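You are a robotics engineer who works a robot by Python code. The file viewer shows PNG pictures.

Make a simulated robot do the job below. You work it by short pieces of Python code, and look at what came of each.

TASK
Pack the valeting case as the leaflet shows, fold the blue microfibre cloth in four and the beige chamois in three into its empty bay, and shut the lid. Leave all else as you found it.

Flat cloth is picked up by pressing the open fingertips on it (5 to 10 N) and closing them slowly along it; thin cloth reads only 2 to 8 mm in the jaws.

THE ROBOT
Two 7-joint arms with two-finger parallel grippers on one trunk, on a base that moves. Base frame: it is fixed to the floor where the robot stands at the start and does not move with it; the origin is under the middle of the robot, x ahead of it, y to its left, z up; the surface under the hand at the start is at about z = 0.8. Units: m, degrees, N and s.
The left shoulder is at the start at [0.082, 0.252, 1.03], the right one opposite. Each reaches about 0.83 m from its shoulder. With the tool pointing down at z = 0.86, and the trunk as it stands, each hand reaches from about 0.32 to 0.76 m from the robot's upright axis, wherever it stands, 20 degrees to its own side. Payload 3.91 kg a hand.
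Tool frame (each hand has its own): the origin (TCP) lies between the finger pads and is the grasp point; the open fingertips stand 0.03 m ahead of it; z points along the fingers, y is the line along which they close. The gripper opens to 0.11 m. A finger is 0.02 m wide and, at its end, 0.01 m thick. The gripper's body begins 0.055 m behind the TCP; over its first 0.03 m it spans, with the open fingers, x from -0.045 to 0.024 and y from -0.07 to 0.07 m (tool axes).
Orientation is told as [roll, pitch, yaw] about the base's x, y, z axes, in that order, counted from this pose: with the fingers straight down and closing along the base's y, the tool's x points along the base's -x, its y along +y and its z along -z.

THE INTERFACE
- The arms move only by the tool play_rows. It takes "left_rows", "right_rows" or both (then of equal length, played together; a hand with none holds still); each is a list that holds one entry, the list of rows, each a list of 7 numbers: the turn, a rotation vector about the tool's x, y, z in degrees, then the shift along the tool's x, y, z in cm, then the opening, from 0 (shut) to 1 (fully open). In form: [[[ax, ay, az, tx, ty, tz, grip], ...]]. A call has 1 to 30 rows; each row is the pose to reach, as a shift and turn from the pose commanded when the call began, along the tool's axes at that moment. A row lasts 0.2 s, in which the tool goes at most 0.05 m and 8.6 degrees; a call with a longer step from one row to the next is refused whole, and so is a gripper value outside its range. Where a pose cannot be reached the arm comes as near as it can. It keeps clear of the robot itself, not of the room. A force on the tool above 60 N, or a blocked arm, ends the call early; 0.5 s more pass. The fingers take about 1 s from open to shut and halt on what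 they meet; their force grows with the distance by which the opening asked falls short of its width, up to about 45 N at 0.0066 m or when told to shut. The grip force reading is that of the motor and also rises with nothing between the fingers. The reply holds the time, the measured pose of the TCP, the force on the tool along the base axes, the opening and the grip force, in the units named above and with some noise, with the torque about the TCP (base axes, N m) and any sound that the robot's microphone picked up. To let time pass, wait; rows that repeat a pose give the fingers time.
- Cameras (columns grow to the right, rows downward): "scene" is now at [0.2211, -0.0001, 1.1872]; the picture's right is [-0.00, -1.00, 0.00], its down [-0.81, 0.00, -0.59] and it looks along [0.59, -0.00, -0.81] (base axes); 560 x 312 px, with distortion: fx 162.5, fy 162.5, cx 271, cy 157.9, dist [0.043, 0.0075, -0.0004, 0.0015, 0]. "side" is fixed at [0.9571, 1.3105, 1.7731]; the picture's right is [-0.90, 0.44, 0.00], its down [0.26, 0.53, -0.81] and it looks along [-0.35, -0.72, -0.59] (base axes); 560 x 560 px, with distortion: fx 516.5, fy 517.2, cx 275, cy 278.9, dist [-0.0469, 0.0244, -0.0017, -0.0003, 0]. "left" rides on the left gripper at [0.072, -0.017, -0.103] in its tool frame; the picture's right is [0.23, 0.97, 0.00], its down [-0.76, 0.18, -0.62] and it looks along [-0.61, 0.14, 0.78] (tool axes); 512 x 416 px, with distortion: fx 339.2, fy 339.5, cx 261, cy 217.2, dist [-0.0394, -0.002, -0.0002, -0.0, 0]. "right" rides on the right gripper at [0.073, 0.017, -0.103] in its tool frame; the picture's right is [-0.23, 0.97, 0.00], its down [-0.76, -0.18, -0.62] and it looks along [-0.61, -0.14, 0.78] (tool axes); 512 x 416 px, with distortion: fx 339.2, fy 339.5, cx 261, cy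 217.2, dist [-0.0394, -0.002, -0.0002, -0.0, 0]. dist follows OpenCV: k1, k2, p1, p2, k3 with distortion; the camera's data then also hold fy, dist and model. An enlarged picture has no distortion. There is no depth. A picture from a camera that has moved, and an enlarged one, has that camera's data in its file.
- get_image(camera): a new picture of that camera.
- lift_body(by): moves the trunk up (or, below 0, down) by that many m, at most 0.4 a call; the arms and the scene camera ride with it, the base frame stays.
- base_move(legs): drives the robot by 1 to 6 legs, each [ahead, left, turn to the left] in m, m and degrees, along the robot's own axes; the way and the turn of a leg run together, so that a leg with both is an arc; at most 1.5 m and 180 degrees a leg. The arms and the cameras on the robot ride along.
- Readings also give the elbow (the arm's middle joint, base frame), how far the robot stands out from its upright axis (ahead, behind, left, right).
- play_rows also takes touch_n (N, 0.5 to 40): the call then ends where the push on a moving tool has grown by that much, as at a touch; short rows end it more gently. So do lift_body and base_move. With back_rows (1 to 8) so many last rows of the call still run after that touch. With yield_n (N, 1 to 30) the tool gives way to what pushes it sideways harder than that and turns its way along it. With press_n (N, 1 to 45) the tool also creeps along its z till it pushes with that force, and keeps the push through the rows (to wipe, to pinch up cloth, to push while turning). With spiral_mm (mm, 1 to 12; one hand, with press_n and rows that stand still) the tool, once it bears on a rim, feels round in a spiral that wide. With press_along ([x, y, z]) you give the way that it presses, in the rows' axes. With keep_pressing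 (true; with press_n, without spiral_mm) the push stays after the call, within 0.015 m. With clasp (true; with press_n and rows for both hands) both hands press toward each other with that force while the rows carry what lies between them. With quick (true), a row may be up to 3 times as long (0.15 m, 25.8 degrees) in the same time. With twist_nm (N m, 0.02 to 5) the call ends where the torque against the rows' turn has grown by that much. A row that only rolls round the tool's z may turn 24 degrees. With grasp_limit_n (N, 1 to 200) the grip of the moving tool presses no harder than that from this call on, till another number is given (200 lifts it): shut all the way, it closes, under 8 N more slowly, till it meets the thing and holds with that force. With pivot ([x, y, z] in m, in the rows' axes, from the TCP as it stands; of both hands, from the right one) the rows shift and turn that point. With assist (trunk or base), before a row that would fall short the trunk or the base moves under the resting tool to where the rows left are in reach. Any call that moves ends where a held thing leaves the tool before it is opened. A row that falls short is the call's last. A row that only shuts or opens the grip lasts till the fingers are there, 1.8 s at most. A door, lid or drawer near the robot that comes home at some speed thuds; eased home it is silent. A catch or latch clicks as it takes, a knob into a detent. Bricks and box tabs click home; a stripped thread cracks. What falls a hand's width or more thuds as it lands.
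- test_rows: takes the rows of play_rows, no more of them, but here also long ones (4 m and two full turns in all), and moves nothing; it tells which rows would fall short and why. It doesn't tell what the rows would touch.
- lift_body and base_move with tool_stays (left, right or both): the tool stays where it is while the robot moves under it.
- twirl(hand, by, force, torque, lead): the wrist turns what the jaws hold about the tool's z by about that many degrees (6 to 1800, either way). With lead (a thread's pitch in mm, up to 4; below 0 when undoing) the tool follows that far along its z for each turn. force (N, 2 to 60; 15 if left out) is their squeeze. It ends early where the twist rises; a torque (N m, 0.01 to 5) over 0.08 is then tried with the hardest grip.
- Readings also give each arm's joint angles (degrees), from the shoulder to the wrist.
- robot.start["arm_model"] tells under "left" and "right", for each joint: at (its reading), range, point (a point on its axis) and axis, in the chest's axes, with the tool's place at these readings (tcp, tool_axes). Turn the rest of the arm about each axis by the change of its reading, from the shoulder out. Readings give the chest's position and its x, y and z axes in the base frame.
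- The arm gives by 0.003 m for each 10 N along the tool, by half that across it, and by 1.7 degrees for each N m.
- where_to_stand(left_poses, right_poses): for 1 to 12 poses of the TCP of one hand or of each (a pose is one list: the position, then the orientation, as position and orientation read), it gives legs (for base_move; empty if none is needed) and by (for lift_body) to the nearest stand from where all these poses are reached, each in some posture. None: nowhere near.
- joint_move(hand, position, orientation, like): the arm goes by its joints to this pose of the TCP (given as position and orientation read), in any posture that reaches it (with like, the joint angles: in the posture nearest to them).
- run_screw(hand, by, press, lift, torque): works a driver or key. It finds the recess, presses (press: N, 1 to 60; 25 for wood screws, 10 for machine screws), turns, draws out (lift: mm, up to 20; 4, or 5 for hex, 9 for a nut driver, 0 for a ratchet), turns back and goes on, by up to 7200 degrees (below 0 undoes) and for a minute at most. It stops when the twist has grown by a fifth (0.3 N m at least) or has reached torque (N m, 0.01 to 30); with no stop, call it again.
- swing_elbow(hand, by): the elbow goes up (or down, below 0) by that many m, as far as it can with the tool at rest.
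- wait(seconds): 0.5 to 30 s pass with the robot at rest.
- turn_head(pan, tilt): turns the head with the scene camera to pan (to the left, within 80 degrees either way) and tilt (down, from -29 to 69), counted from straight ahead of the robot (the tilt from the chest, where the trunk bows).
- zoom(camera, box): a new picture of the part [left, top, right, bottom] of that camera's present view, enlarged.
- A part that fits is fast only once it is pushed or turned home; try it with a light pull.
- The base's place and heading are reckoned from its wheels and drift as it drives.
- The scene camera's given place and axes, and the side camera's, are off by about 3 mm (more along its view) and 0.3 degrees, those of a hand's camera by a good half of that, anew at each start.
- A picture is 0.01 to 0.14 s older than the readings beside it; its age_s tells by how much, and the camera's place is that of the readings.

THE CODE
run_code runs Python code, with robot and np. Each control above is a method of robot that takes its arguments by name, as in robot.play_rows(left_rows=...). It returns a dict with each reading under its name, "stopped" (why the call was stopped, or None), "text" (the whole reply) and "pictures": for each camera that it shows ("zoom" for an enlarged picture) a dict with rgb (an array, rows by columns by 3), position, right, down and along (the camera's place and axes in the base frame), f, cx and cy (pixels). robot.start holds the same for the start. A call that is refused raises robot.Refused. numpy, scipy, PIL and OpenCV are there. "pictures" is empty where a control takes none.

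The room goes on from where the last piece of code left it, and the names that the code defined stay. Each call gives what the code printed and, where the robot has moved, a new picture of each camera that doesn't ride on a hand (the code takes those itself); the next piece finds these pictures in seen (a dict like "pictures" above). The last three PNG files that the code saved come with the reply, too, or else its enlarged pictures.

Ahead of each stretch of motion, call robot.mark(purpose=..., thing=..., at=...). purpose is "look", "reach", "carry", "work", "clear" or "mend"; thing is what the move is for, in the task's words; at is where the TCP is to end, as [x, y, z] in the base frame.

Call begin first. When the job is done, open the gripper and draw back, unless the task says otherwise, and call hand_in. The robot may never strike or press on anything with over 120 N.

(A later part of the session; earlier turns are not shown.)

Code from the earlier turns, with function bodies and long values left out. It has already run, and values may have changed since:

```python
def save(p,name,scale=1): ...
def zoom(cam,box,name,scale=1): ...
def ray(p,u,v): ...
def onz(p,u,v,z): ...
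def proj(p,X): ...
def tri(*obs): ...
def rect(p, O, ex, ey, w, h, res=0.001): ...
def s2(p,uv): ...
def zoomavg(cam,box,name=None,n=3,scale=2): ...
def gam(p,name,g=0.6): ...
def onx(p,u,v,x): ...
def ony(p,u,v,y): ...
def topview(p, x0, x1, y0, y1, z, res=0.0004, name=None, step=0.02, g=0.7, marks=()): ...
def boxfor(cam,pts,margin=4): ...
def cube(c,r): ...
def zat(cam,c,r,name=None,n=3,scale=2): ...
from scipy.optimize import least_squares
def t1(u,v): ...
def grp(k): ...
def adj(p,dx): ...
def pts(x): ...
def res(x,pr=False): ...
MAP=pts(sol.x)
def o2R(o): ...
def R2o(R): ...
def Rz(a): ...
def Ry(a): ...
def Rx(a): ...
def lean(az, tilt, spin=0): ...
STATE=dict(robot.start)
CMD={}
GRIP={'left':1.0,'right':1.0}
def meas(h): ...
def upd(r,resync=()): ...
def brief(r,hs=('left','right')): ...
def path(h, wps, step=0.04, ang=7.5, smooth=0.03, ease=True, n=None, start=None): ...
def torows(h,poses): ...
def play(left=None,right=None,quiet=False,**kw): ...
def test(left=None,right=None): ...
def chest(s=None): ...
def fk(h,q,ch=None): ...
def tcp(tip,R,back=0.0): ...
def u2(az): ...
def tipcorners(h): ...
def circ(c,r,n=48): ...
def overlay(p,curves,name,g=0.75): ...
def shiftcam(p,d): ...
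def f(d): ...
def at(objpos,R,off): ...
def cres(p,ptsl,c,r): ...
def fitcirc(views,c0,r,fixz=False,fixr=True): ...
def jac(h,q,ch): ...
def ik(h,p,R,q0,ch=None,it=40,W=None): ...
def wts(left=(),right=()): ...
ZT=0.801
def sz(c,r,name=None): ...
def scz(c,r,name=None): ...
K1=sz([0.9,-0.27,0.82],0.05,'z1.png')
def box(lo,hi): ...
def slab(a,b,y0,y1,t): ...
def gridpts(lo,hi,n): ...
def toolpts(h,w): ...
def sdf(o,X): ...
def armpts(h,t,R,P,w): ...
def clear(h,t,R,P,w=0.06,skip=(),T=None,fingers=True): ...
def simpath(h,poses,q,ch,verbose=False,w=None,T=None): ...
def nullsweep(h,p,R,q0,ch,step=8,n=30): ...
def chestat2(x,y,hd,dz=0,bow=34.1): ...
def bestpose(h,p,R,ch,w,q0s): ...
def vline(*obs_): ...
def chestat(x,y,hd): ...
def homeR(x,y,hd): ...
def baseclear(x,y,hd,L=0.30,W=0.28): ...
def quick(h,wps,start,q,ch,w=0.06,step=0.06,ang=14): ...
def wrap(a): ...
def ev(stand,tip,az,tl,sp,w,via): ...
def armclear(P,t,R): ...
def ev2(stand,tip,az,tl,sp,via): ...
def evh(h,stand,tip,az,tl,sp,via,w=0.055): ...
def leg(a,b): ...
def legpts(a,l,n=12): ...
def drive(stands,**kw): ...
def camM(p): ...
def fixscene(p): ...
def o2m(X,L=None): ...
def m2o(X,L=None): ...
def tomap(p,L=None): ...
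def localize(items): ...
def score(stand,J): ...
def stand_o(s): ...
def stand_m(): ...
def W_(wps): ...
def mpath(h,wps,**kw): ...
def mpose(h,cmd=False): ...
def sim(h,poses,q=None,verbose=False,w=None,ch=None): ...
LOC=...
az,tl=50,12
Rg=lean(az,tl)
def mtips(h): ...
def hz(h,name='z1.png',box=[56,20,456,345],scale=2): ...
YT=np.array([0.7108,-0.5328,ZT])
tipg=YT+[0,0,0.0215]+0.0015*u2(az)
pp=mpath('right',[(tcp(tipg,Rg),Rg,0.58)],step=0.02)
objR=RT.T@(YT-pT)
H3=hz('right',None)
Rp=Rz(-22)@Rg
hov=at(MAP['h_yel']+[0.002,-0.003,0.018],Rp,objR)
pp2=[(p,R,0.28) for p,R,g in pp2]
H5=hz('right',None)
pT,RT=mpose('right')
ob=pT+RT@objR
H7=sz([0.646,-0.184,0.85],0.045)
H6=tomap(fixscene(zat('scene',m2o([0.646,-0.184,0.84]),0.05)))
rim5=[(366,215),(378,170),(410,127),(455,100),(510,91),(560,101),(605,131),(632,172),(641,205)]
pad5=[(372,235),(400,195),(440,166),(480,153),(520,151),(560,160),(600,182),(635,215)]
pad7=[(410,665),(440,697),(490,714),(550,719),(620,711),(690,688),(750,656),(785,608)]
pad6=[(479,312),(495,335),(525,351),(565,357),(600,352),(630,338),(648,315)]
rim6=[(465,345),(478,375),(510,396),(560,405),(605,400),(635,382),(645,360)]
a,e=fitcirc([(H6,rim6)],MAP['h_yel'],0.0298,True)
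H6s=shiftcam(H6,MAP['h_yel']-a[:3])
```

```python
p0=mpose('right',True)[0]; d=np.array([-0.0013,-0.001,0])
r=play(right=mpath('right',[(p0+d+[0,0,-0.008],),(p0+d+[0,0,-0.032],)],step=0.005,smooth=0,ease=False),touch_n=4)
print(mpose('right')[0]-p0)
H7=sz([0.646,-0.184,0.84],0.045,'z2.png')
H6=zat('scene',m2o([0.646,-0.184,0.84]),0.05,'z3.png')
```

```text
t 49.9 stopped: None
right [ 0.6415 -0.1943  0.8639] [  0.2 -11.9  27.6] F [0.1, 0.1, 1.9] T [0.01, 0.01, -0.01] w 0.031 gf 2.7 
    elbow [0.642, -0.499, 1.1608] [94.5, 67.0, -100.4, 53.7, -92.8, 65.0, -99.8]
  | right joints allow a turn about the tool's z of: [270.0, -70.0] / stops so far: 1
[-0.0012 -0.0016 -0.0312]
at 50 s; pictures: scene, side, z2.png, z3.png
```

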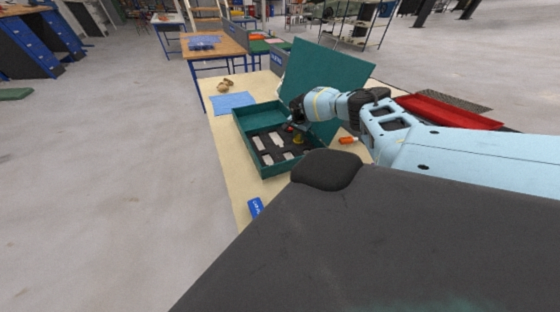

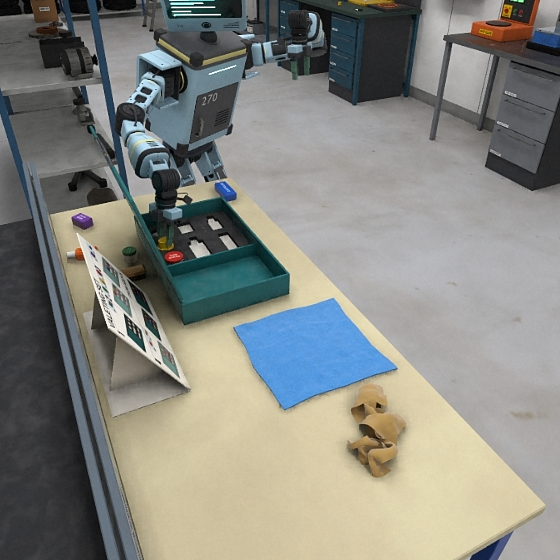

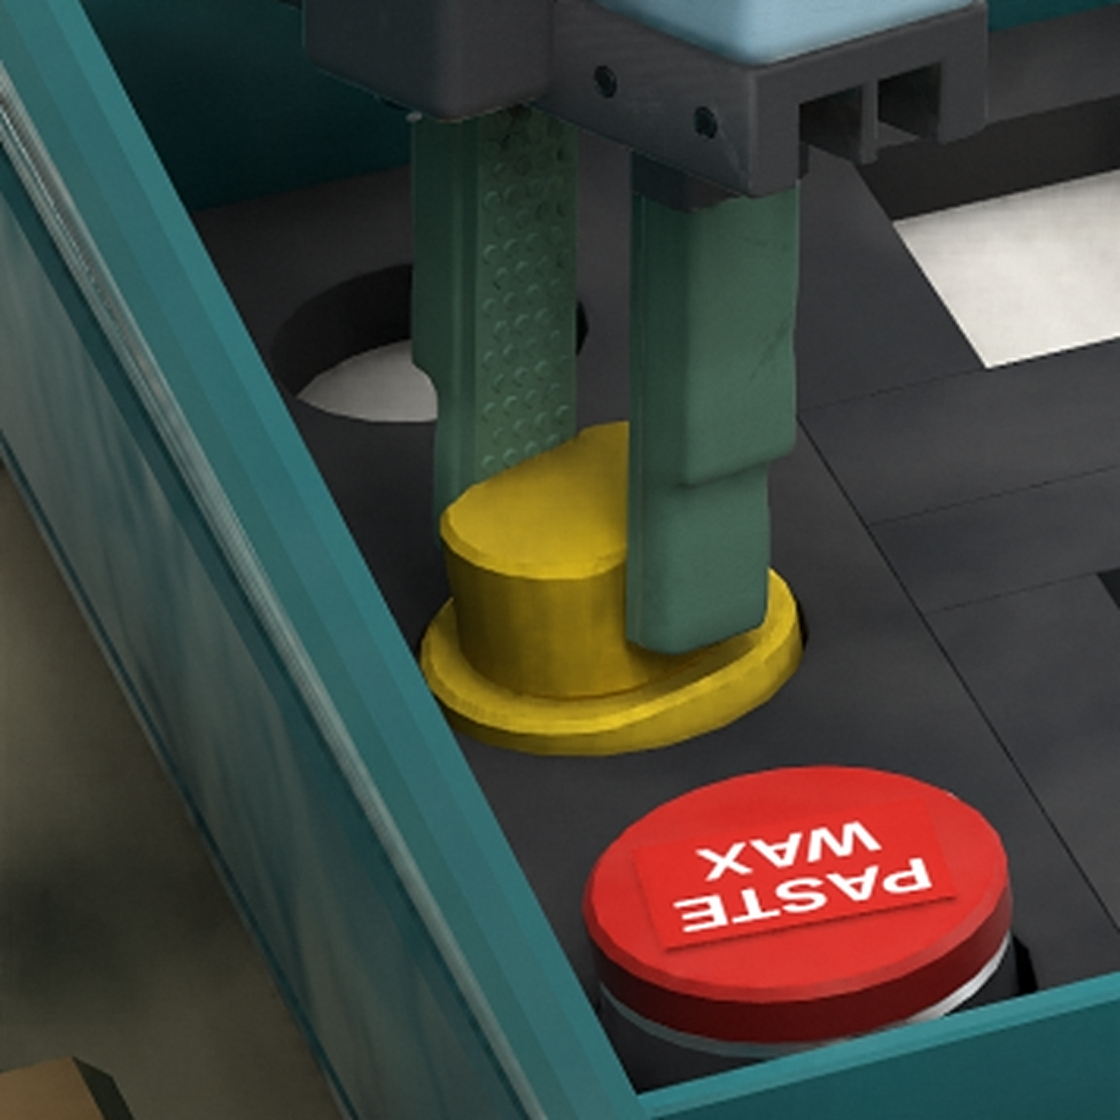

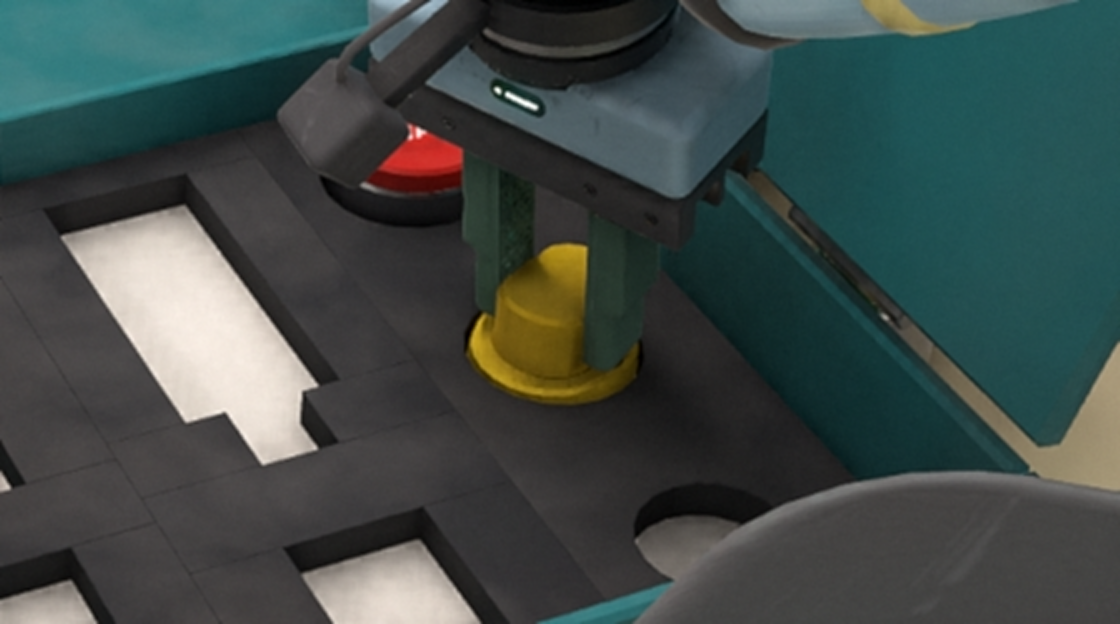

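```python
def wts2(**kw):
    k2={h+'_poses':[[*map(float,m2o(p)),*map(float,R2o(Rz(-LOC[2])@R))] for p,R in v] for h,v in kw.items()}
    r=robot.where_to_stand(**k2)
    if r['legs'] is None: return None
    a=STATE['robot x, y, heading']
    for l in r['legs']: a=legpts(a,l)[-1]
    return np.round(a,3),r['by']
for nm,tip,o in(('g',[0.7666,-0.193,0.822],(150,30,0)),('br',[0.81,-0.077,0.822],(180,22,-180)),('br',[0.81,-0.077,0.822],(180,15,0)),('far',[0.6,-0.02,0.82],(90,0,0)),('far',[0.6,0.0,0.82],(90,0,0)),('far',[0.6,0.03,0.82],(90,0,0)),('far',[0.9,-0.1,0.82],(90,0,0)),('far',[0.9,-0.05,0.82],(90,0,0)),('far',[1.0,-0.2,0.82],(90,0,0))):
    R=lean(*o); print(nm,tip,o,wts2(right=[(tcp(tip,R),R)]),wts2(left=[(tcp(tip,R),R)]))
```

```text
g [0.7666, -0.193, 0.822] (150, 30, 0) (array([  0.481,  -0.881, 117.4  ]), -0.1) (array([ 0.715, -0.844, 57.4  ]), -0.1)
br [0.81, -0.077, 0.822] (180, 22, -180) (array([  0.614,  -0.812, 132.4  ]), -0.1) (array([ 0.715, -0.844, 27.4  ]), -0.2)
br [0.81, -0.077, 0.822] (180, 15, 0) (array([  0.614,  -0.812, 132.4  ]), -0.1) (array([ 0.715, -0.844, 27.4  ]), -0.2)
far [0.6, -0.02, 0.82] (90, 0, 0) (array([ -0.03 ,  -0.385, 117.4  ]), 0.0) (array([ 0.17 , -0.281, 27.4  ]), 0.0)
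far [0.6, 0.0, 0.82] (90, 0, 0) (array([ -0.03 ,  -0.385, 117.4  ]), 0.0) (array([ 0.17 , -0.281, 27.4  ]), 0.0)
far [0.6, 0.03, 0.82] (90, 0, 0) (array([ -0.03 ,  -0.385, 117.4  ]), -0.1) (array([ 0.17 , -0.281, 27.4  ]), 0.0)
far [0.9, -0.1, 0.82] (90, 0, 0) (array([  0.579,  -0.745, 117.4  ]), 0.0) (array([ 0.715, -0.844, 27.4  ]), -0.2)
far [0.9, -0.05, 0.82] (90, 0, 0) (array([  0.579,  -0.745, 117.4  ]), 0.0) (array([ 0.715, -0.844, 27.4  ]), -0.2)
far [1.0, -0.2, 0.82] (90, 0, 0) (array([  0.579,  -0.745, 117.4  ]), 0.0) (array([ 0.715, -0.844, 27.4  ]), -0.1)
at 50 s; pictures: scene, side
```

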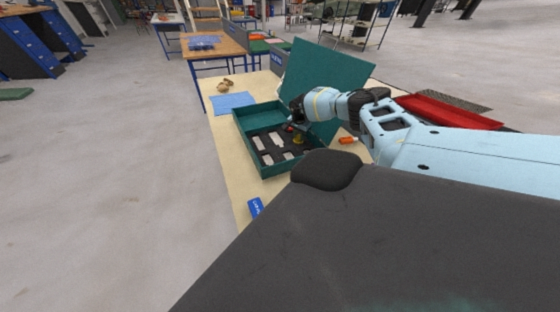

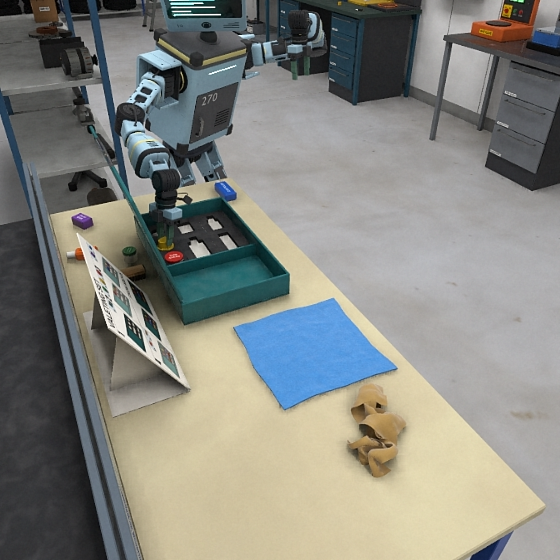

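```python
def chm(s):  # chest in the odometry frame for a map-frame stand
    so=stand_o(s); return chestat(*so)
def ride(p,R,a,b):  # pose that rides with the base from stand a to stand b
    D=Rz(b[2]-a[2]); return np.array([b[0],b[1],0])+D@(np.array(p)-[a[0],a[1],0]), D@R
def simride(h,p,R,q,a,stands,w=0.06):
    worst=((9,),0); a0=a
    for b in stands:
        for s in legpts(a,leg(a,b),10):
            pp_,RR=ride(p,R,a0,s); P=fk(h,q,chestat(*s))[2]; c=clear(h,pp_,RR,P,w)
            if c[0]<worst[0][0]: worst=(c,np.round(s,2))
        a=b
    print('ride',worst)
GRN=np.array([0.7666,-0.193,ZT]); Qn=stand_m()
def startm(p,R): return (m2o(p),Rz(-LOC[2])@R)
for P_,(az,tl,sp) in(((0.64,-0.88,135),(145,30,0)),((0.64,-0.88,135),(130,30,0)),((0.66,-0.88,135),(140,25,0)),((0.62,-0.86,125),(135,28,0))):
    print('=====',P_,az,tl,sp)
    Rg=lean(az,tl,sp); tipg=GRN+[0,0,0.022]+0.004*u2(az)
    E=(np.array([0.83,-0.38,0.94]),lean(az-10,tl-5,sp)); EQ=ride(*E,P_,Qn)
    p0,R_=mpose('right',True)
    pp=mpath('right',[(p0+[-0.012,-0.008,0.07],),([0.60,-0.33,0.97],lean(70,15)),(EQ[0],EQ[1],0.6)])
    q=sim('right',pp); simride('right',*EQ,q,Qn,[P_])
    pp=mpath('right',[(tcp(tipg,Rg,0.11),Rg),(tcp(tipg,Rg),)],start=startm(*E))
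    q=sim('right',pp,q,ch=chm(P_),w=0.066,verbose=True)
```

```text
===== (0.64, -0.88, 135) 145 30 0
sim 15 rows: clear ((0.033, 'finger', 'wall_far'), 0) joint margin (4, 4, 14) err 0.0 max dq 9 end q [ 100.  129. -108.  140. -114.   46. -162.]
ride ((0.032, 'cam', 'panel'), array([  0.64,  -0.88, 135.  ]))
0 [ 0.829 -0.358  0.941] (0.03, 'cam', 'panel') 0.0 [ 100.  127. -107.  137. -111.   45. -166.] [ 1.11 -0.59  1.22]
1 [ 0.826 -0.321  0.942] (0.027, 'cam', 'panel') 0.0 [  87.  121.  -98.  130. -104.   36. -170.] [ 1.1  -0.56  1.26]
2 [ 0.824 -0.285  0.943] (0.024, 'cam', 'panel') 0.012 [  21.  124.  -58.  124.  -88.    0. -171.] [ 1.02 -0.48  1.35]
3 [ 0.821 -0.249  0.942] (0.022, 'cam', 'panel') 0.0 [  -3.  133.  -50.  115. -106.  -20. -144.] [ 0.9  -0.42  1.39]
4 [ 0.812 -0.226  0.926] (0.029, 'cam', 'panel') 0.0 [  -9.  131.  -45.  109. -109.  -21. -141.] [ 0.9  -0.4   1.37]
5 [ 0.797 -0.215  0.895] (0.038, 'housing', 'lid') 0.0001 [ -14.  125.  -37.  105. -108.  -17. -142.] [ 0.9  -0.39  1.34]
6 [ 0.782 -0.204  0.863] (0.031, 'housing', 'lid') 0.0002 [ -22.  121.  -28.  100. -108.  -13. -143.] [ 0.91 -0.38  1.31]
7 [ 0.776 -0.199  0.849] (0.025, 'finger', 'wall_far') 0.0 [ -26.  119.  -23.   98. -109.  -12. -143.] [ 0.91 -0.37  1.29]
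sim 8 rows: clear ((0.022, 'cam', 'panel'), 3) joint margin (1, 7, 2) err 0.012 max dq 66 end q [ -26.  119.  -23.   98. -109.  -12. -143.]
===== (0.64, -0.88, 135) 130 30 0
sim 13 rows: clear ((0.033, 'finger', 'wall_far'), 0) joint margin (1, 4, 12) err 0.0005 max dq 9 end q [ 100.  127. -109.  143. -126.   51. -138.]
ride ((0.056, 'darkbox', 'lid'), array([  0.6 ,  -0.89, 133.08]))
0 [ 0.827 -0.359  0.941] (0.056, 'darkbox', 'lid') 0.0 [ 100.  125. -108.  141. -124.   49. -140.] [ 1.11 -0.59  1.22]
1 [ 0.821 -0.324  0.942] (0.035, 'housing', 'lid') 0.0 [ 100.  121. -106.  135. -119.   47. -146.] [ 1.1  -0.56  1.22]
2 [ 0.816 -0.29   0.943] (0.028, 'housing', 'lid') 0.0 [ 100.  117. -104.  128. -114.   45. -152.] [ 1.1  -0.54  1.22]
3 [ 0.81  -0.257  0.941] (0.025, 'housing', 'lid') 0.0 [ 100.  113. -103.  122. -110.   42. -158.] [ 1.09 -0.52  1.21]
4 [ 0.801 -0.235  0.923] (0.022, 'housing', 'lid') 0.0 [ 100.  108. -106.  116. -110.   39. -159.] [ 1.07 -0.5   1.21]
5 [ 0.79  -0.221  0.893] (0.019, 'housing', 'lid') 0.0 [ 100.  103. -110.  111. -113.   34. -156.] [ 1.06 -0.47  1.2 ]
6 [ 0.779 -0.207  0.863] (0.015, 'housing', 'lid') 0.0 [  99.   97. -114.  106. -115.   29. -152.] [ 1.04 -0.45  1.2 ]
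7 [ 0.774 -0.201  0.849] (0.014, 'housing', 'lid') 0.0 [  98.   95. -115.  103. -116.   27. -150.] [ 1.03 -0.44  1.19]
sim 8 rows: clear ((0.014, 'housing', 'lid'), 7) joint margin (3, 4, 0) err 0.0 max dq 7 end q [  98.   95. -115.  103. -116.   27. -150.]
===== (0.66, -0.88, 135) 140 25 0
sim 15 rows: clear ((0.033, 'finger', 'wall_far'), 0) joint margin (3, 4, 14) err 0.0 max dq 9 end q [ 101.  122. -106.  141. -116.   55. -149.]
ride ((0.047, 'darkbox', 'lid'), array([  0.57,  -0.9 , 131.15]))
0 [ 0.827 -0.358  0.941] (0.047, 'cam', 'panel') 0.0 [ 101.  120. -105.  138. -114.   54. -152.] [ 1.12 -0.56  1.22]
1 [ 0.822 -0.321  0.944] (0.038, 'housing', 'lid') 0.0 [ 102.  116. -103.  131. -109.   53. -159.] [ 1.11 -0.54  1.21]
2 [ 0.817 -0.284  0.946] (0.031, 'housing', 'lid') 0.0 [ 102.  112. -102.  124. -104.   51. -166.] [ 1.1  -0.52  1.21]
3 [ 0.811 -0.248  0.947] (0.028, 'housing', 'lid') 0.0 [  67.  109.  -75.  117.  -94.   38. -171.] [ 1.08 -0.48  1.26]
4 [ 0.803 -0.225  0.931] (0.025, 'housing', 'lid') 0.0055 [  39.  107.  -55.  112.  -90.   29. -172.] [ 1.05 -0.45  1.28]
5 [ 0.791 -0.213  0.899] (0.022, 'housing', 'lid') 0.0006 [  21.  104.  -41.  107.  -90.   25. -172.] [ 1.03 -0.43  1.27]
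6 [ 0.779 -0.203  0.865] (0.019, 'housing', 'lid') 0.0001 [  19.   96.  -36.  102.  -96.   29. -171.] [ 1.03 -0.42  1.22]
7 [ 0.773 -0.199  0.85 ] (0.017, 'housing', 'lid') 0.0002 [   3.   92.  -19.   99.  -99.   30. -171.] [ 1.02 -0.42  1.2 ]
sim 8 rows: clear ((0.017, 'housing', 'lid'), 7) joint margin (0, 7, 4) err 0.0055 max dq 36 end q [   3.   92.  -19.   99.  -99.   30. -171.]
===== (0.62, -0.86, 125) 135 28 0
sim 15 rows: clear ((0.033, 'finger', 'wall_far'), 0) joint margin (3, 4, 14) err 0.0 max dq 9 end q [ 101.  114. -106.  141. -120.   54. -144.]
ride ((0.038, 'finger', 'lid'), array([  0.46,  -0.89, 121.75]))
0 [ 0.827 -0.359  0.941] (0.052, 'cam', 'panel') 0.0 [ 102.  112. -106.  138. -118.   53. -147.] [ 1.12 -0.58  1.21]
1 [ 0.822 -0.323  0.943] (0.037, 'housing', 'lid') 0.0 [ 102.  108. -104.  132. -113.   51. -154.] [ 1.11 -0.56  1.21]
2 [ 0.817 -0.287  0.944] (0.031, 'housing', 'lid') 0.0 [ 103.  104. -103.  125. -109.   49. -160.] [ 1.1  -0.54  1.2 ]
3 [ 0.812 -0.253  0.944] (0.028, 'housing', 'lid') 0.0 [ 103.  100. -103.  118. -104.   47. -167.] [ 1.09 -0.51  1.2 ]
4 [ 0.803 -0.23   0.927] (0.025, 'housing', 'lid') 0.0 [ 103.   95. -104.  112. -103.   43. -169.] [ 1.08 -0.49  1.2 ]
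5 [ 0.791 -0.218  0.896] (0.021, 'housing', 'lid') 0.0 [ 101.   90. -107.  107. -105.   38. -167.] [ 1.06 -0.47  1.19]
6 [ 0.779 -0.206  0.864] (0.018, 'housing', 'lid') 0.0 [  98.   85. -110.  102. -106.   33. -165.] [ 1.04 -0.45  1.19]
7 [ 0.774 -0.2    0.849] (0.016, 'housing', 'lid') 0.0 [  97.   83. -111.  100. -106.   31. -164.] [ 1.03 -0.44  1.18]
sim 8 rows: clear ((0.016, 'housing', 'lid'), 7) joint margin (3, 7, 4) err 0.0 max dq 7 end q [  97.   83. -111.  100. -106.   31. -164.]
at 50 s; pictures: none, as the robot has not moved
```

```python
P_=(0.64,-0.88,135); az,tl=130,32
Rg=lean(az,tl); tipg=GRN+[0,0,0.022]+0.004*u2(az)
E=(np.array([0.835,-0.355,0.92]),lean(122,26)); EQ=ride(*E,P_,Qn); via=[(0.52,-0.945,130),P_]
p0,R_=mpose('right',True); GRIP['right']=0.52
pp=mpath('right',[(p0+[-0.012,-0.008,0.07],),([0.60,-0.33,0.965],lean(65,15),0.55),(EQ[0]+[0,0.02,0.025],lean(95,22)),(EQ[0],EQ[1],0.6)])
q=sim('right',pp); simride('right',*EQ,q,Qn,via); test(right=pp)
pp3=mpath('right',[(tcp(tipg,Rg,0.10),Rg),(tcp(tipg,Rg),)],start=startm(*E))
q=sim('right',pp3,q,ch=chm(P_),w=0.066)
robot.mark(purpose='clear',thing='yellow applicator pad',at=list(m2o(EQ[0])))
r=play(right=[(CMD['right'][0],CMD['right'][1],0.52)]+pp)
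simride('right',*mpose('right'),STATE['right_joint angles'],Qn,via)
H7=sz([0.646,-0.184,0.84],0.06,'z2.png')
```

```text
sim 14 rows: clear ((0.027, 'finger', 'wall_far'), 0) joint margin (7, 4, 13) err 0.0 max dq 10 end q [ 100.  124. -112.  137. -126.   46. -141.]
ride ((0.046, 'housing', 'panel'), array([  0.64,  -0.88, 135.  ]))
14 rows: every row is in reach
sim 7 rows: clear ((0.016, 'housing', 'lid'), 6) joint margin (9, 4, 0) err 0.0 max dq 6 end q [ 100.   95. -118.  104. -120.   25. -147.]
t 54.0 stopped: None
right [ 0.5911 -0.4763  0.9197] [ -0.1 -25.9 104.4] F [-0.3, 0.3, -0.2] T [-0.01, -0.04, -0.02] w 0.067 gf 0.1 
    elbow [0.784, -0.7769, 1.2199] [99.7, 123.7, -111.5, 137.3, -126.5, 45.5, -140.4]
  | right joints allow a turn about the tool's z of: [340.0, -80.0] / stops so far: 1
ride ((0.046, 'housing', 'panel'), array([  0.64,  -0.88, 135.  ]))
at 54 s; pictures: scene, side, z2.png
```

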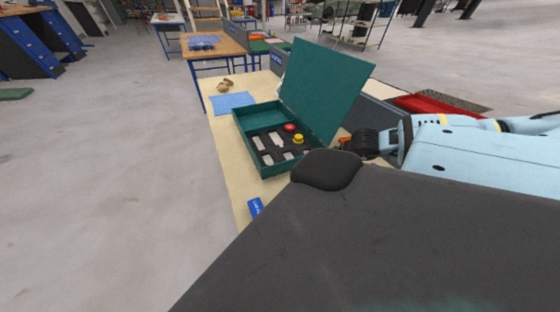

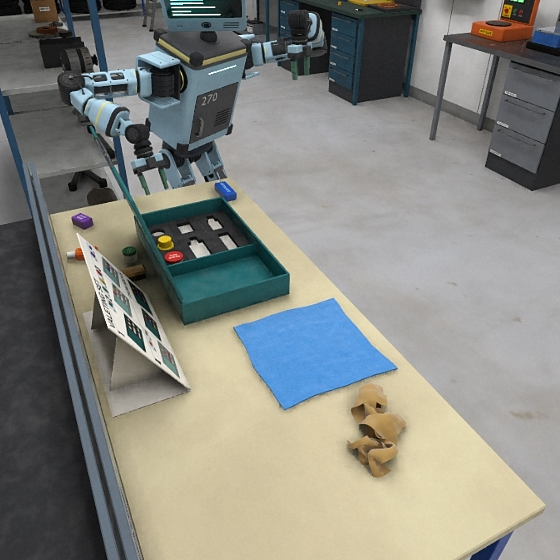

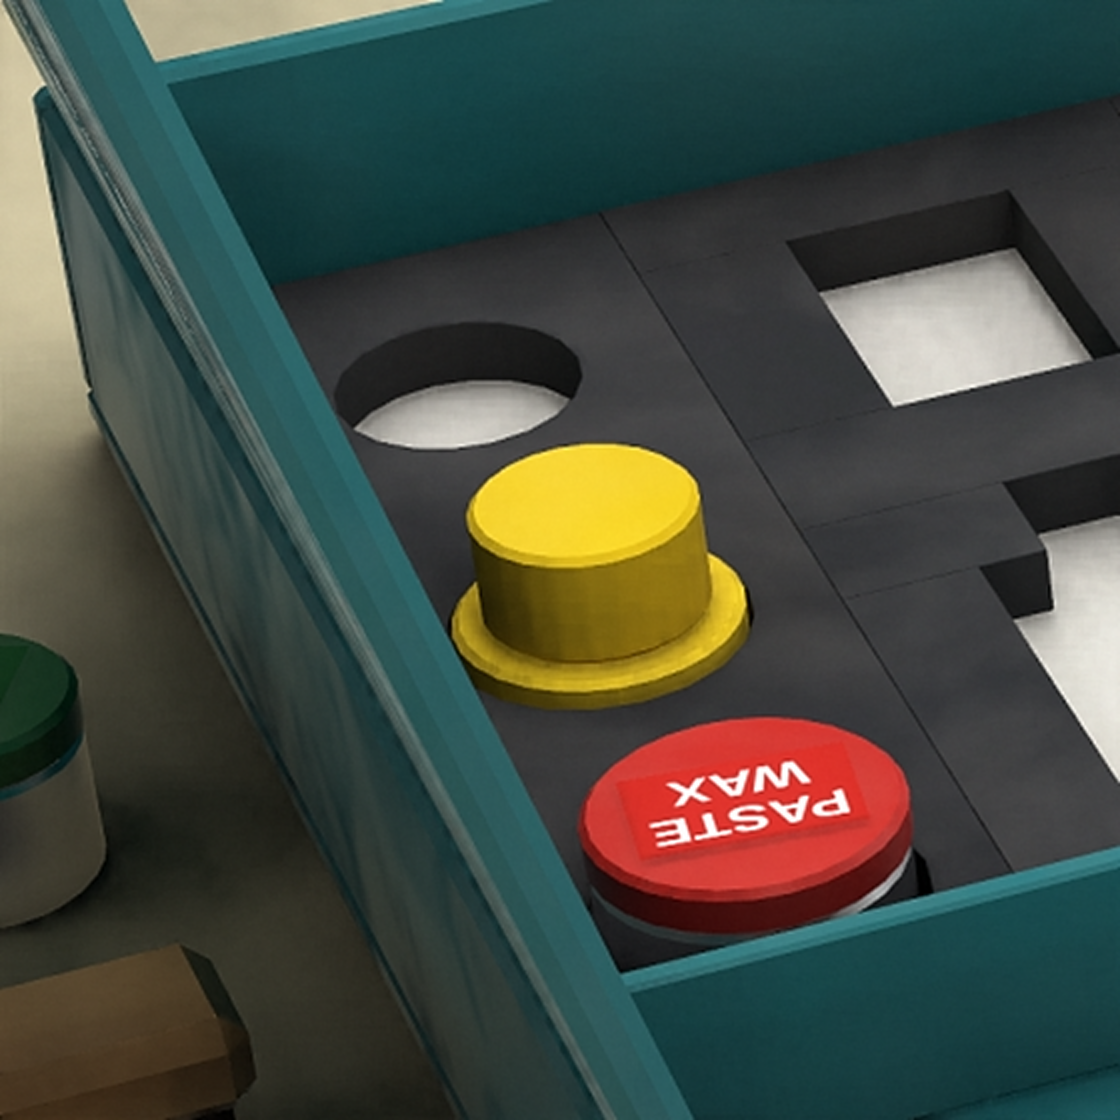

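```python
robot.mark(purpose='reach',thing='green chrome polish tin',at=list(m2o(tcp(tipg,Rg))))
r=drive([stand_o(s) for s in via]); brief(r,['right']); print(stand_m(),mpose('right')[0])
H1=hz('right',None,box=[0,0,512,416])
H2=sz([0.84,-0.33,0.93],0.13)
def wire(o):
    c,R,hs=o; return [c+R@(hs*np.array(s)) for s in((-1,-1,-1),(1,-1,-1),(1,-1,1),(-1,-1,1))]
def edge(a,b): return np.linspace(a,b,2)
overlay(H1,[circ(GRN,0.023),circ(GRN+[0,0,0.038],0.023),np.array([[0.707,-0.345,0.801],[0.707,-0.345,0.877],[0.707,0.0,0.877],[0.707,0.0,0.801]])],'z1.png')
overlay(H2,[mtips('right')[:2],mtips('right')[2:]],'z2.png')
```

```text
[[-0.174, -0.207, 12.308], [-0.033, -0.132, 5.0]] -> [0.632, -0.8877, 135.1] None t 58.0
t 58.0 stopped: None
right [ 0.8278 -0.3575  0.9203] [ -0.1 -25.8 122. ] F [0.2, 0.2, -0.1] T [-0.01, 0.02, 0.01] w 0.067 gf 0.0 
    elbow [1.1032, -0.5859, 1.22] [99.6, 123.7, -111.4, 137.2, -126.3, 45.5, -140.4]
  | stops so far: 1
(np.float64(0.6370141684355516), np.float64(-0.8839815175758093), np.float64(135.39193312465494)) [ 0.8301 -0.3528  0.9203]
at 58 s; pictures: scene, side, z1.png, z2.png
```

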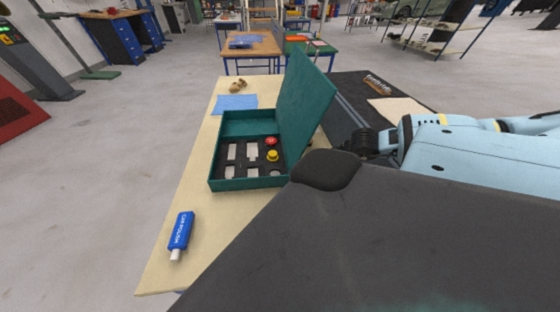

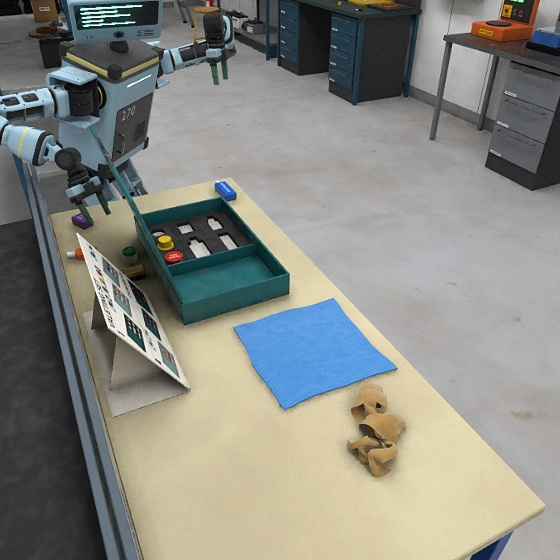

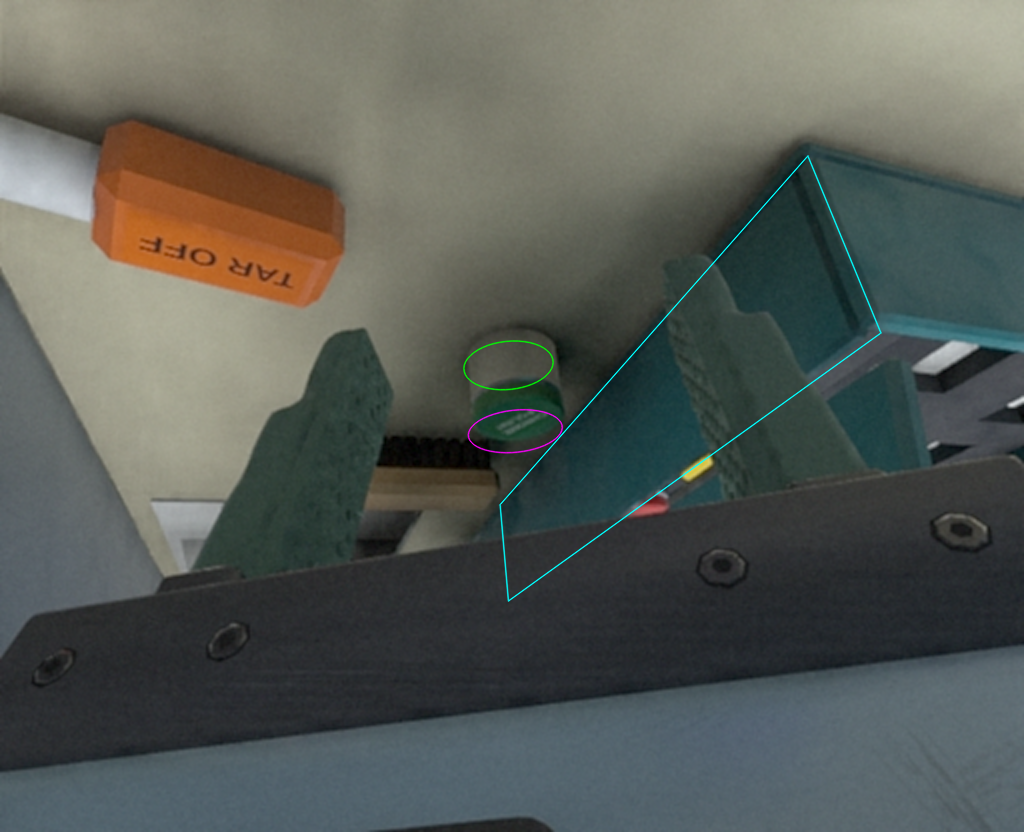

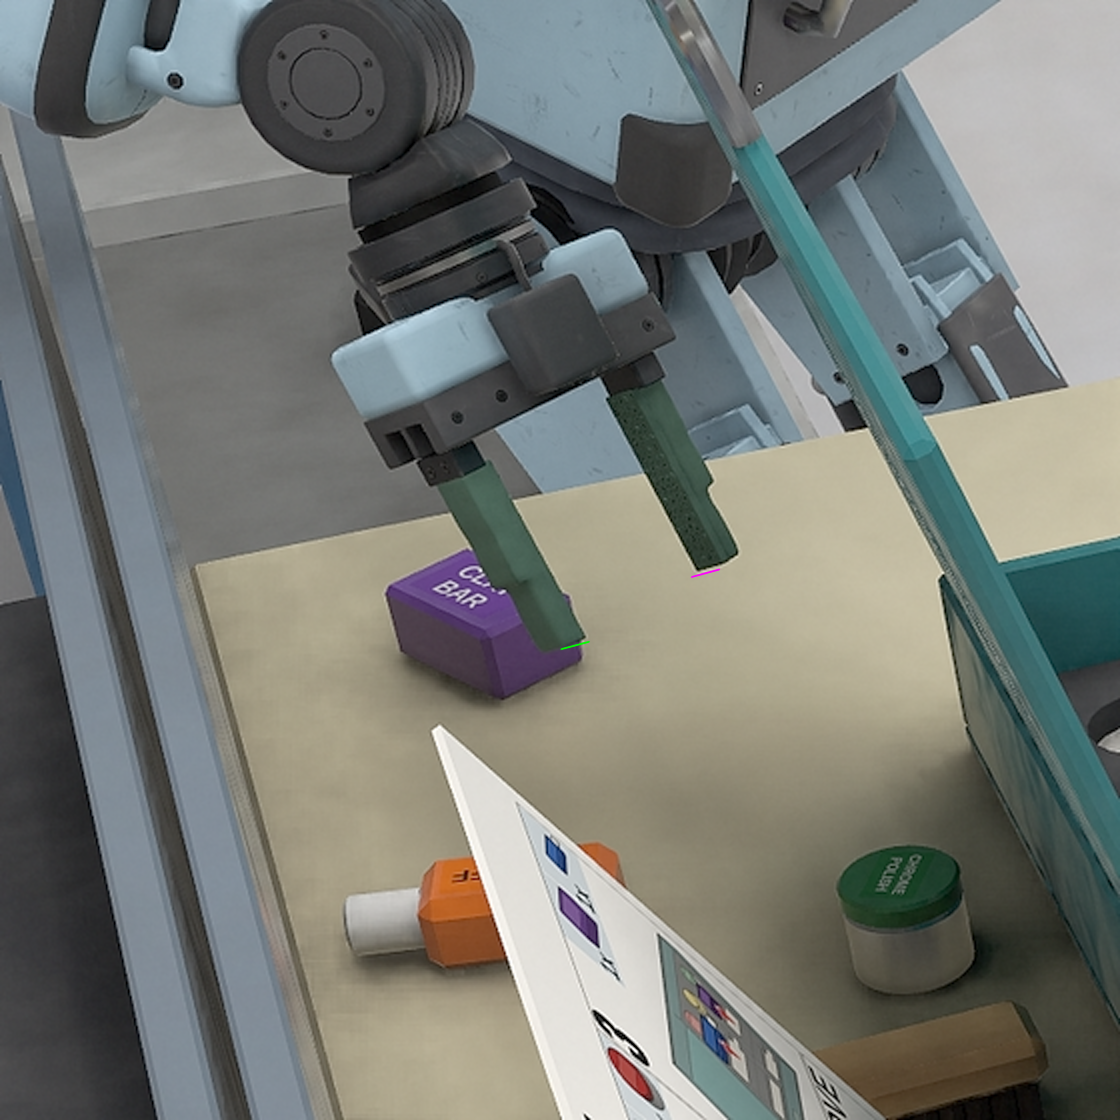

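```python
def fitoffset(h,H,hobs,Hs=None,sobs=()):
    tc=mtips(h)
    def f(d):
        q=shiftcam(H,d); r=[]
        for X,uv in hobs: r+=list((proj(q,X)[0]-uv)/q['f']*((X-q['position'])@q['along']))
        for i,uv in sobs: r+=list((proj(Hs,tc[i]+d)[0]-uv)/Hs['f']*((tc[i]-Hs['position'])@Hs['along']))
        return np.r_[r,0.05*d]
    s=least_squares(f,np.zeros(3)); print('true - told',s.x,'res',np.round(s.fun,4)); return s.x
print(proj(H2,mtips('right')))
dR=fitoffset('right',H1,[(np.array([0.707,-0.345,0.801]),(807,144)),(np.array([0.7665,-0.1938,0.8395]),(519,421))],H2,[(2,(700,571)),(3,(724,564))])
Horange=shiftcam(H1,dR)
print('orange',tri((Horange,103,261),(K1,415,600)),onz(Horange,141,250,0.836),onz(Horange,291,284,0.836))
pp=mpath('right',[(tcp(tipg,Rg,0.10)+[0.006,-0.004,-0.005],Rg),(tcp(tipg,Rg,0.05)+[0.003,0,0]-dR,)],step=0.03)
q=sim('right',pp,verbose=True); test(right=pp)
```

```text
[[588.534  641.338 ]
 [560.637  648.6796]
 [719.0707 568.9146]
 [690.9585 576.5843]]
true - told [-0.0017  0.0034  0.0032] res [ 0.0002 -0.0013 -0.0023  0.001   0.0093 -0.0025 -0.0113  0.0033 -0.0001  0.0002  0.0002]
orange (array([ 0.9288, -0.2582,  0.8284]), [0.0005, 0.0005]) [ 0.9154 -0.2754  0.836 ] [ 0.8723 -0.2696  0.836 ]
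0 [ 0.828 -0.337  0.921] (0.05, 'housing', 'lid') 0.0 [ 100.  122. -110.  135. -124.   44. -143.] [ 1.1  -0.57  1.22]
1 [ 0.824 -0.312  0.923] (0.04, 'housing', 'lid') 0.0 [  99.  120. -109.  130. -121.   42. -147.] [ 1.1  -0.56  1.22]
2 [ 0.82  -0.286  0.925] (0.037, 'housing', 'lid') 0.0 [  99.  117. -107.  126. -117.   39. -152.] [ 1.09 -0.54  1.22]
3 [ 0.816 -0.262  0.925] (0.035, 'housing', 'lid') 0.0 [  99.  114. -107.  121. -113.   37. -157.] [ 1.09 -0.53  1.22]
4 [ 0.809 -0.244  0.915] (0.032, 'housing', 'lid') 0.0 [ 100.  111. -108.  117. -112.   35. -158.] [ 1.08 -0.51  1.21]
5 [ 0.8   -0.231  0.897] (0.029, 'housing', 'lid') 0.0 [ 100.  107. -111.  113. -114.   32. -156.] [ 1.06 -0.49  1.21]
6 [ 0.796 -0.226  0.888] (0.027, 'housing', 'lid') 0.0002 [ 100.  105. -112.  111. -115.   30. -155.] [ 1.06 -0.48  1.2 ]
sim 7 rows: clear ((0.027, 'housing', 'lid'), 6) joint margin (9, 4, 0) err 0.0002 max dq 5 end q [ 100.  105. -112.  111. -115.   30. -155.]
7 rows: every row is in reach
at 58 s; pictures: scene, side
```

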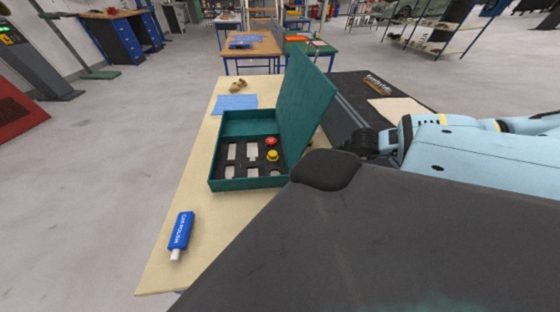

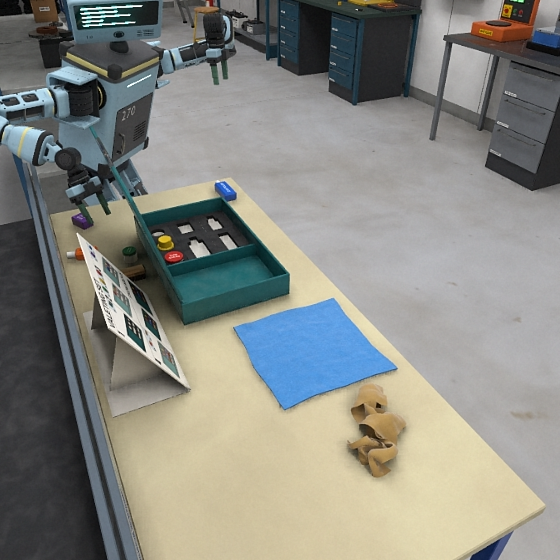

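```python
r=play(right=pp)
H1=hz('right',None)
H2=sz([0.80,-0.23,0.88],0.08,'z2.png')
H2b=sz([0.96,-0.36,1.06],0.13)
Pj=o2m(fk('right',STATE['right_joint angles'])[2]); ax=(Pj[5]-Pj[3])/np.linalg.norm(Pj[5]-Pj[3]); e1=np.cross(ax,[0,0,1]); e1/=np.linalg.norm(e1); e2=np.cross(ax,e1)
rings=[np.array([Pj[3]+(Pj[5]-Pj[3])*s+0.06*(np.cos(a)*e1+np.sin(a)*e2) for a in np.linspace(0,6.283,40)]) for s in(0.4,0.7,1.0)]
overlay(H2b,rings,'z3.png')
overlay(shiftcam(H1,dR),[circ(GRN,0.023),circ(GRN+[0,0,0.038],0.023)],'z1.png')
print(proj(H2,mtips('right')))
```

```text
t 59.7 stopped: None
right [ 0.7948 -0.2295  0.8867] [ -0.4 -32.  129.9] F [-0.5, 0.0, -0.1] T [0.01, -0.06, -0.03] w 0.067 gf 0.0 
    elbow [1.0559, -0.4859, 1.2049] [98.5, 104.5, -111.1, 111.6, -115.9, 30.1, -153.7]
  | right joints allow a turn about the tool's z of: [350.0, -20.0] / stops so far: 1
[[607.2756 696.7709]
 [558.8428 718.27  ]
 [777.736  565.9639]
 [729.5294 587.7379]]
at 60 s; pictures: scene, side, z2.png, z3.png, z1.png
```

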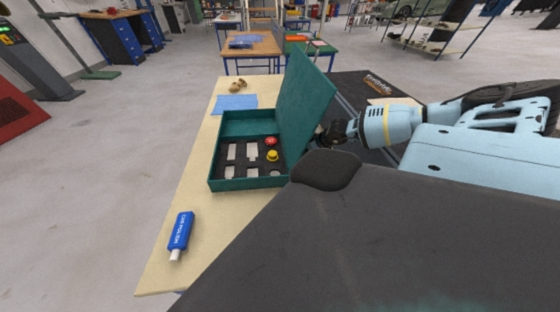

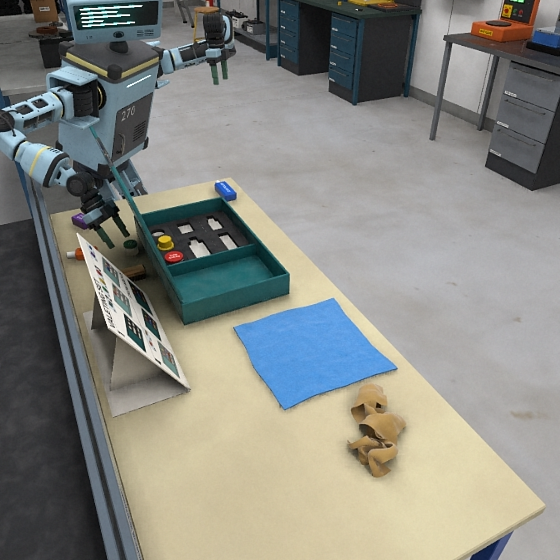

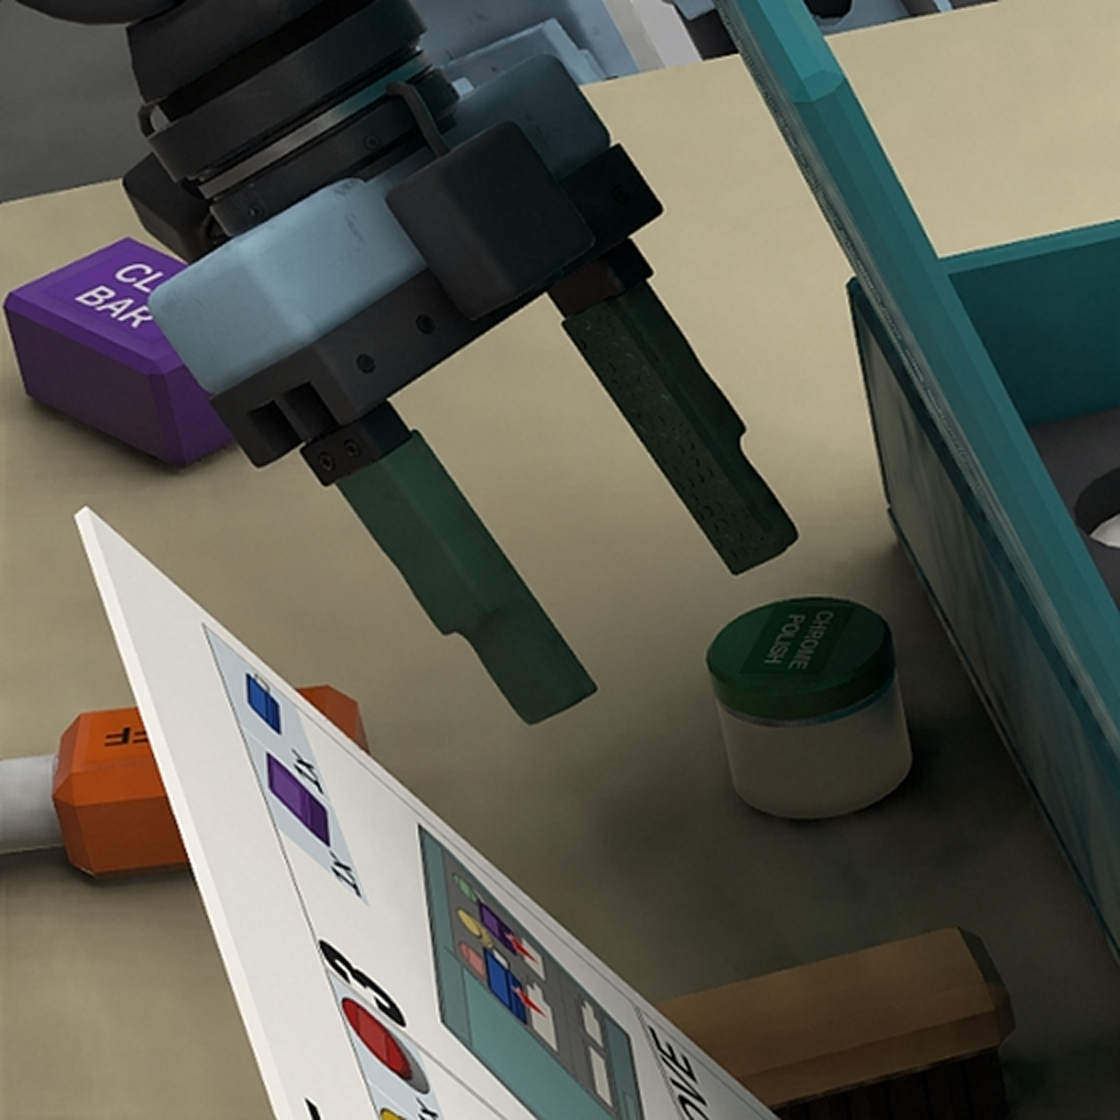

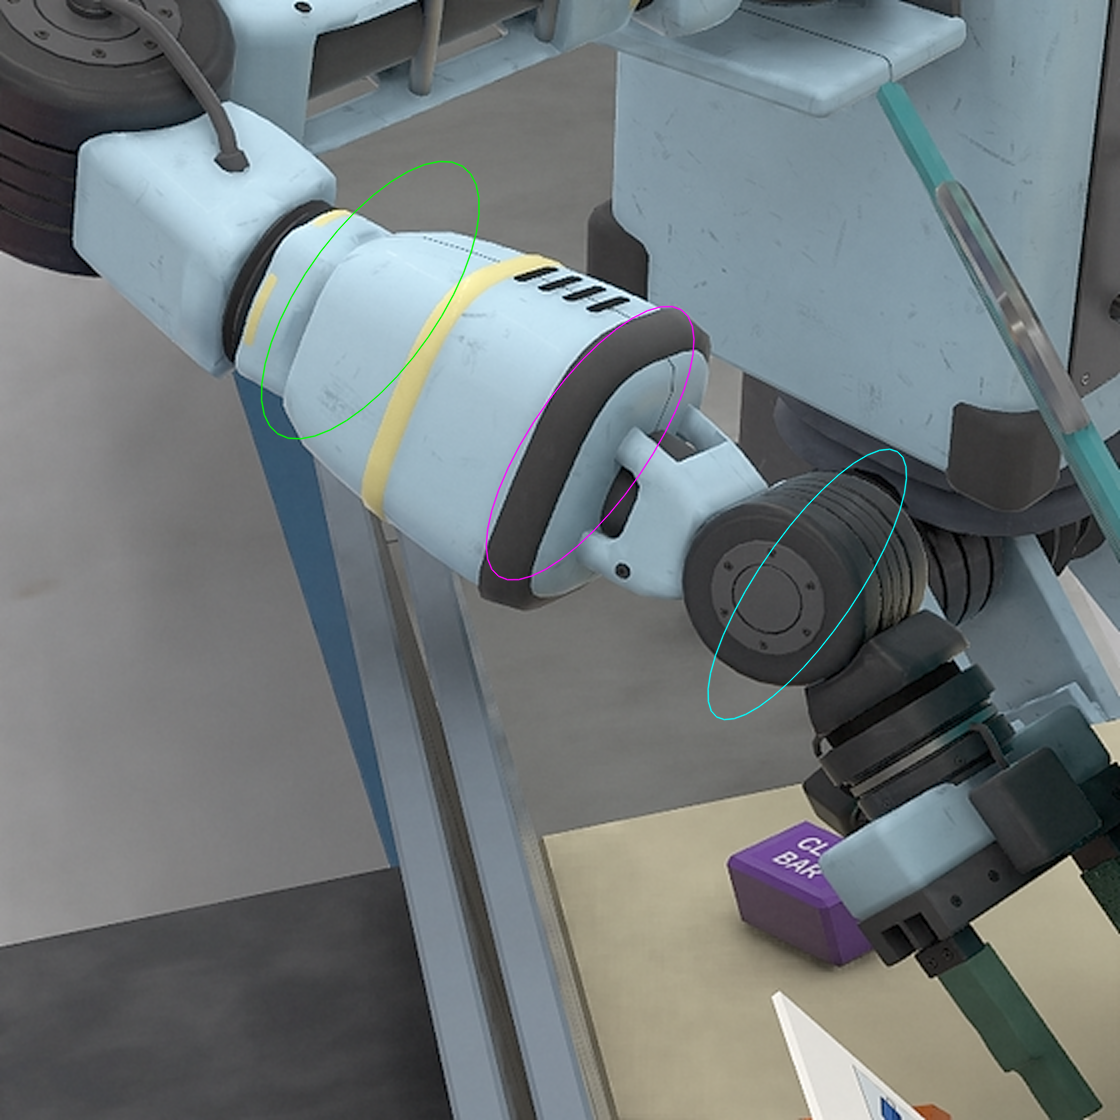

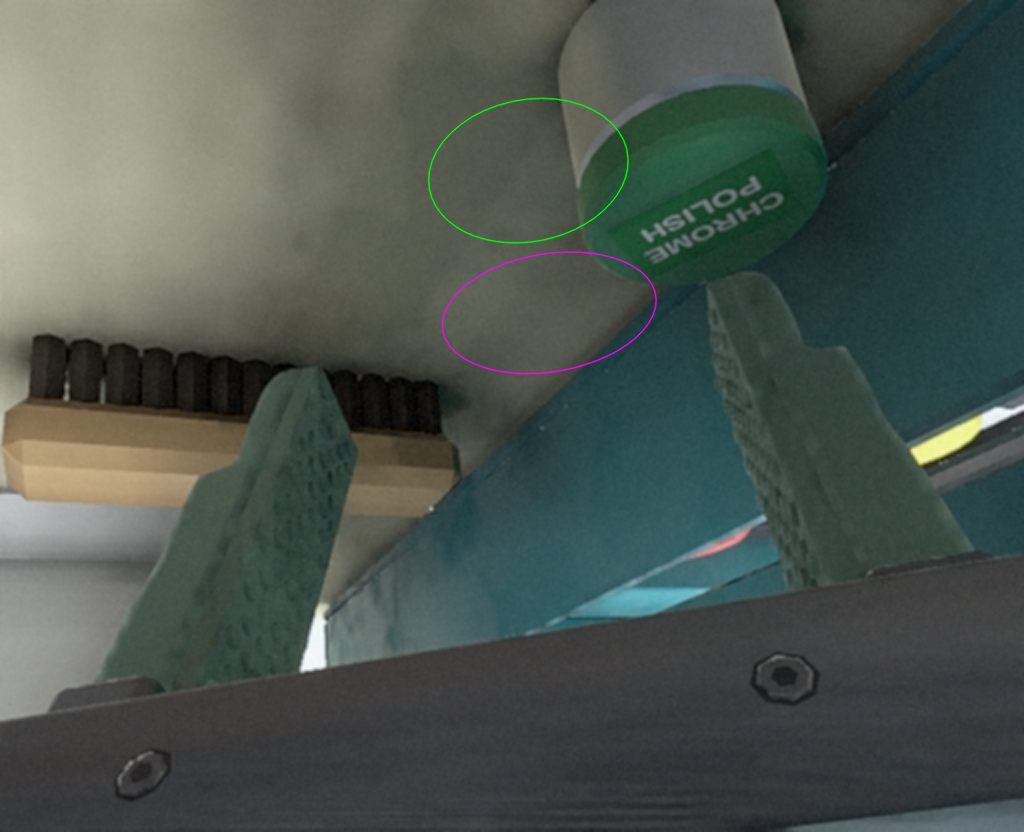

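```python
Hs=sz([0.76,-0.23,0.82],0.035,'z2.png')
Hh=hz('right','z1.png',box=[180,0,440,211])
print(tri((shiftcam(H1,dR),710,208),(H2,797,645)))
```

```text
(array([ 0.7545, -0.2335,  0.8385]), [0.0012, 0.0012])
at 60 s; pictures: z2.png, z1.png
```

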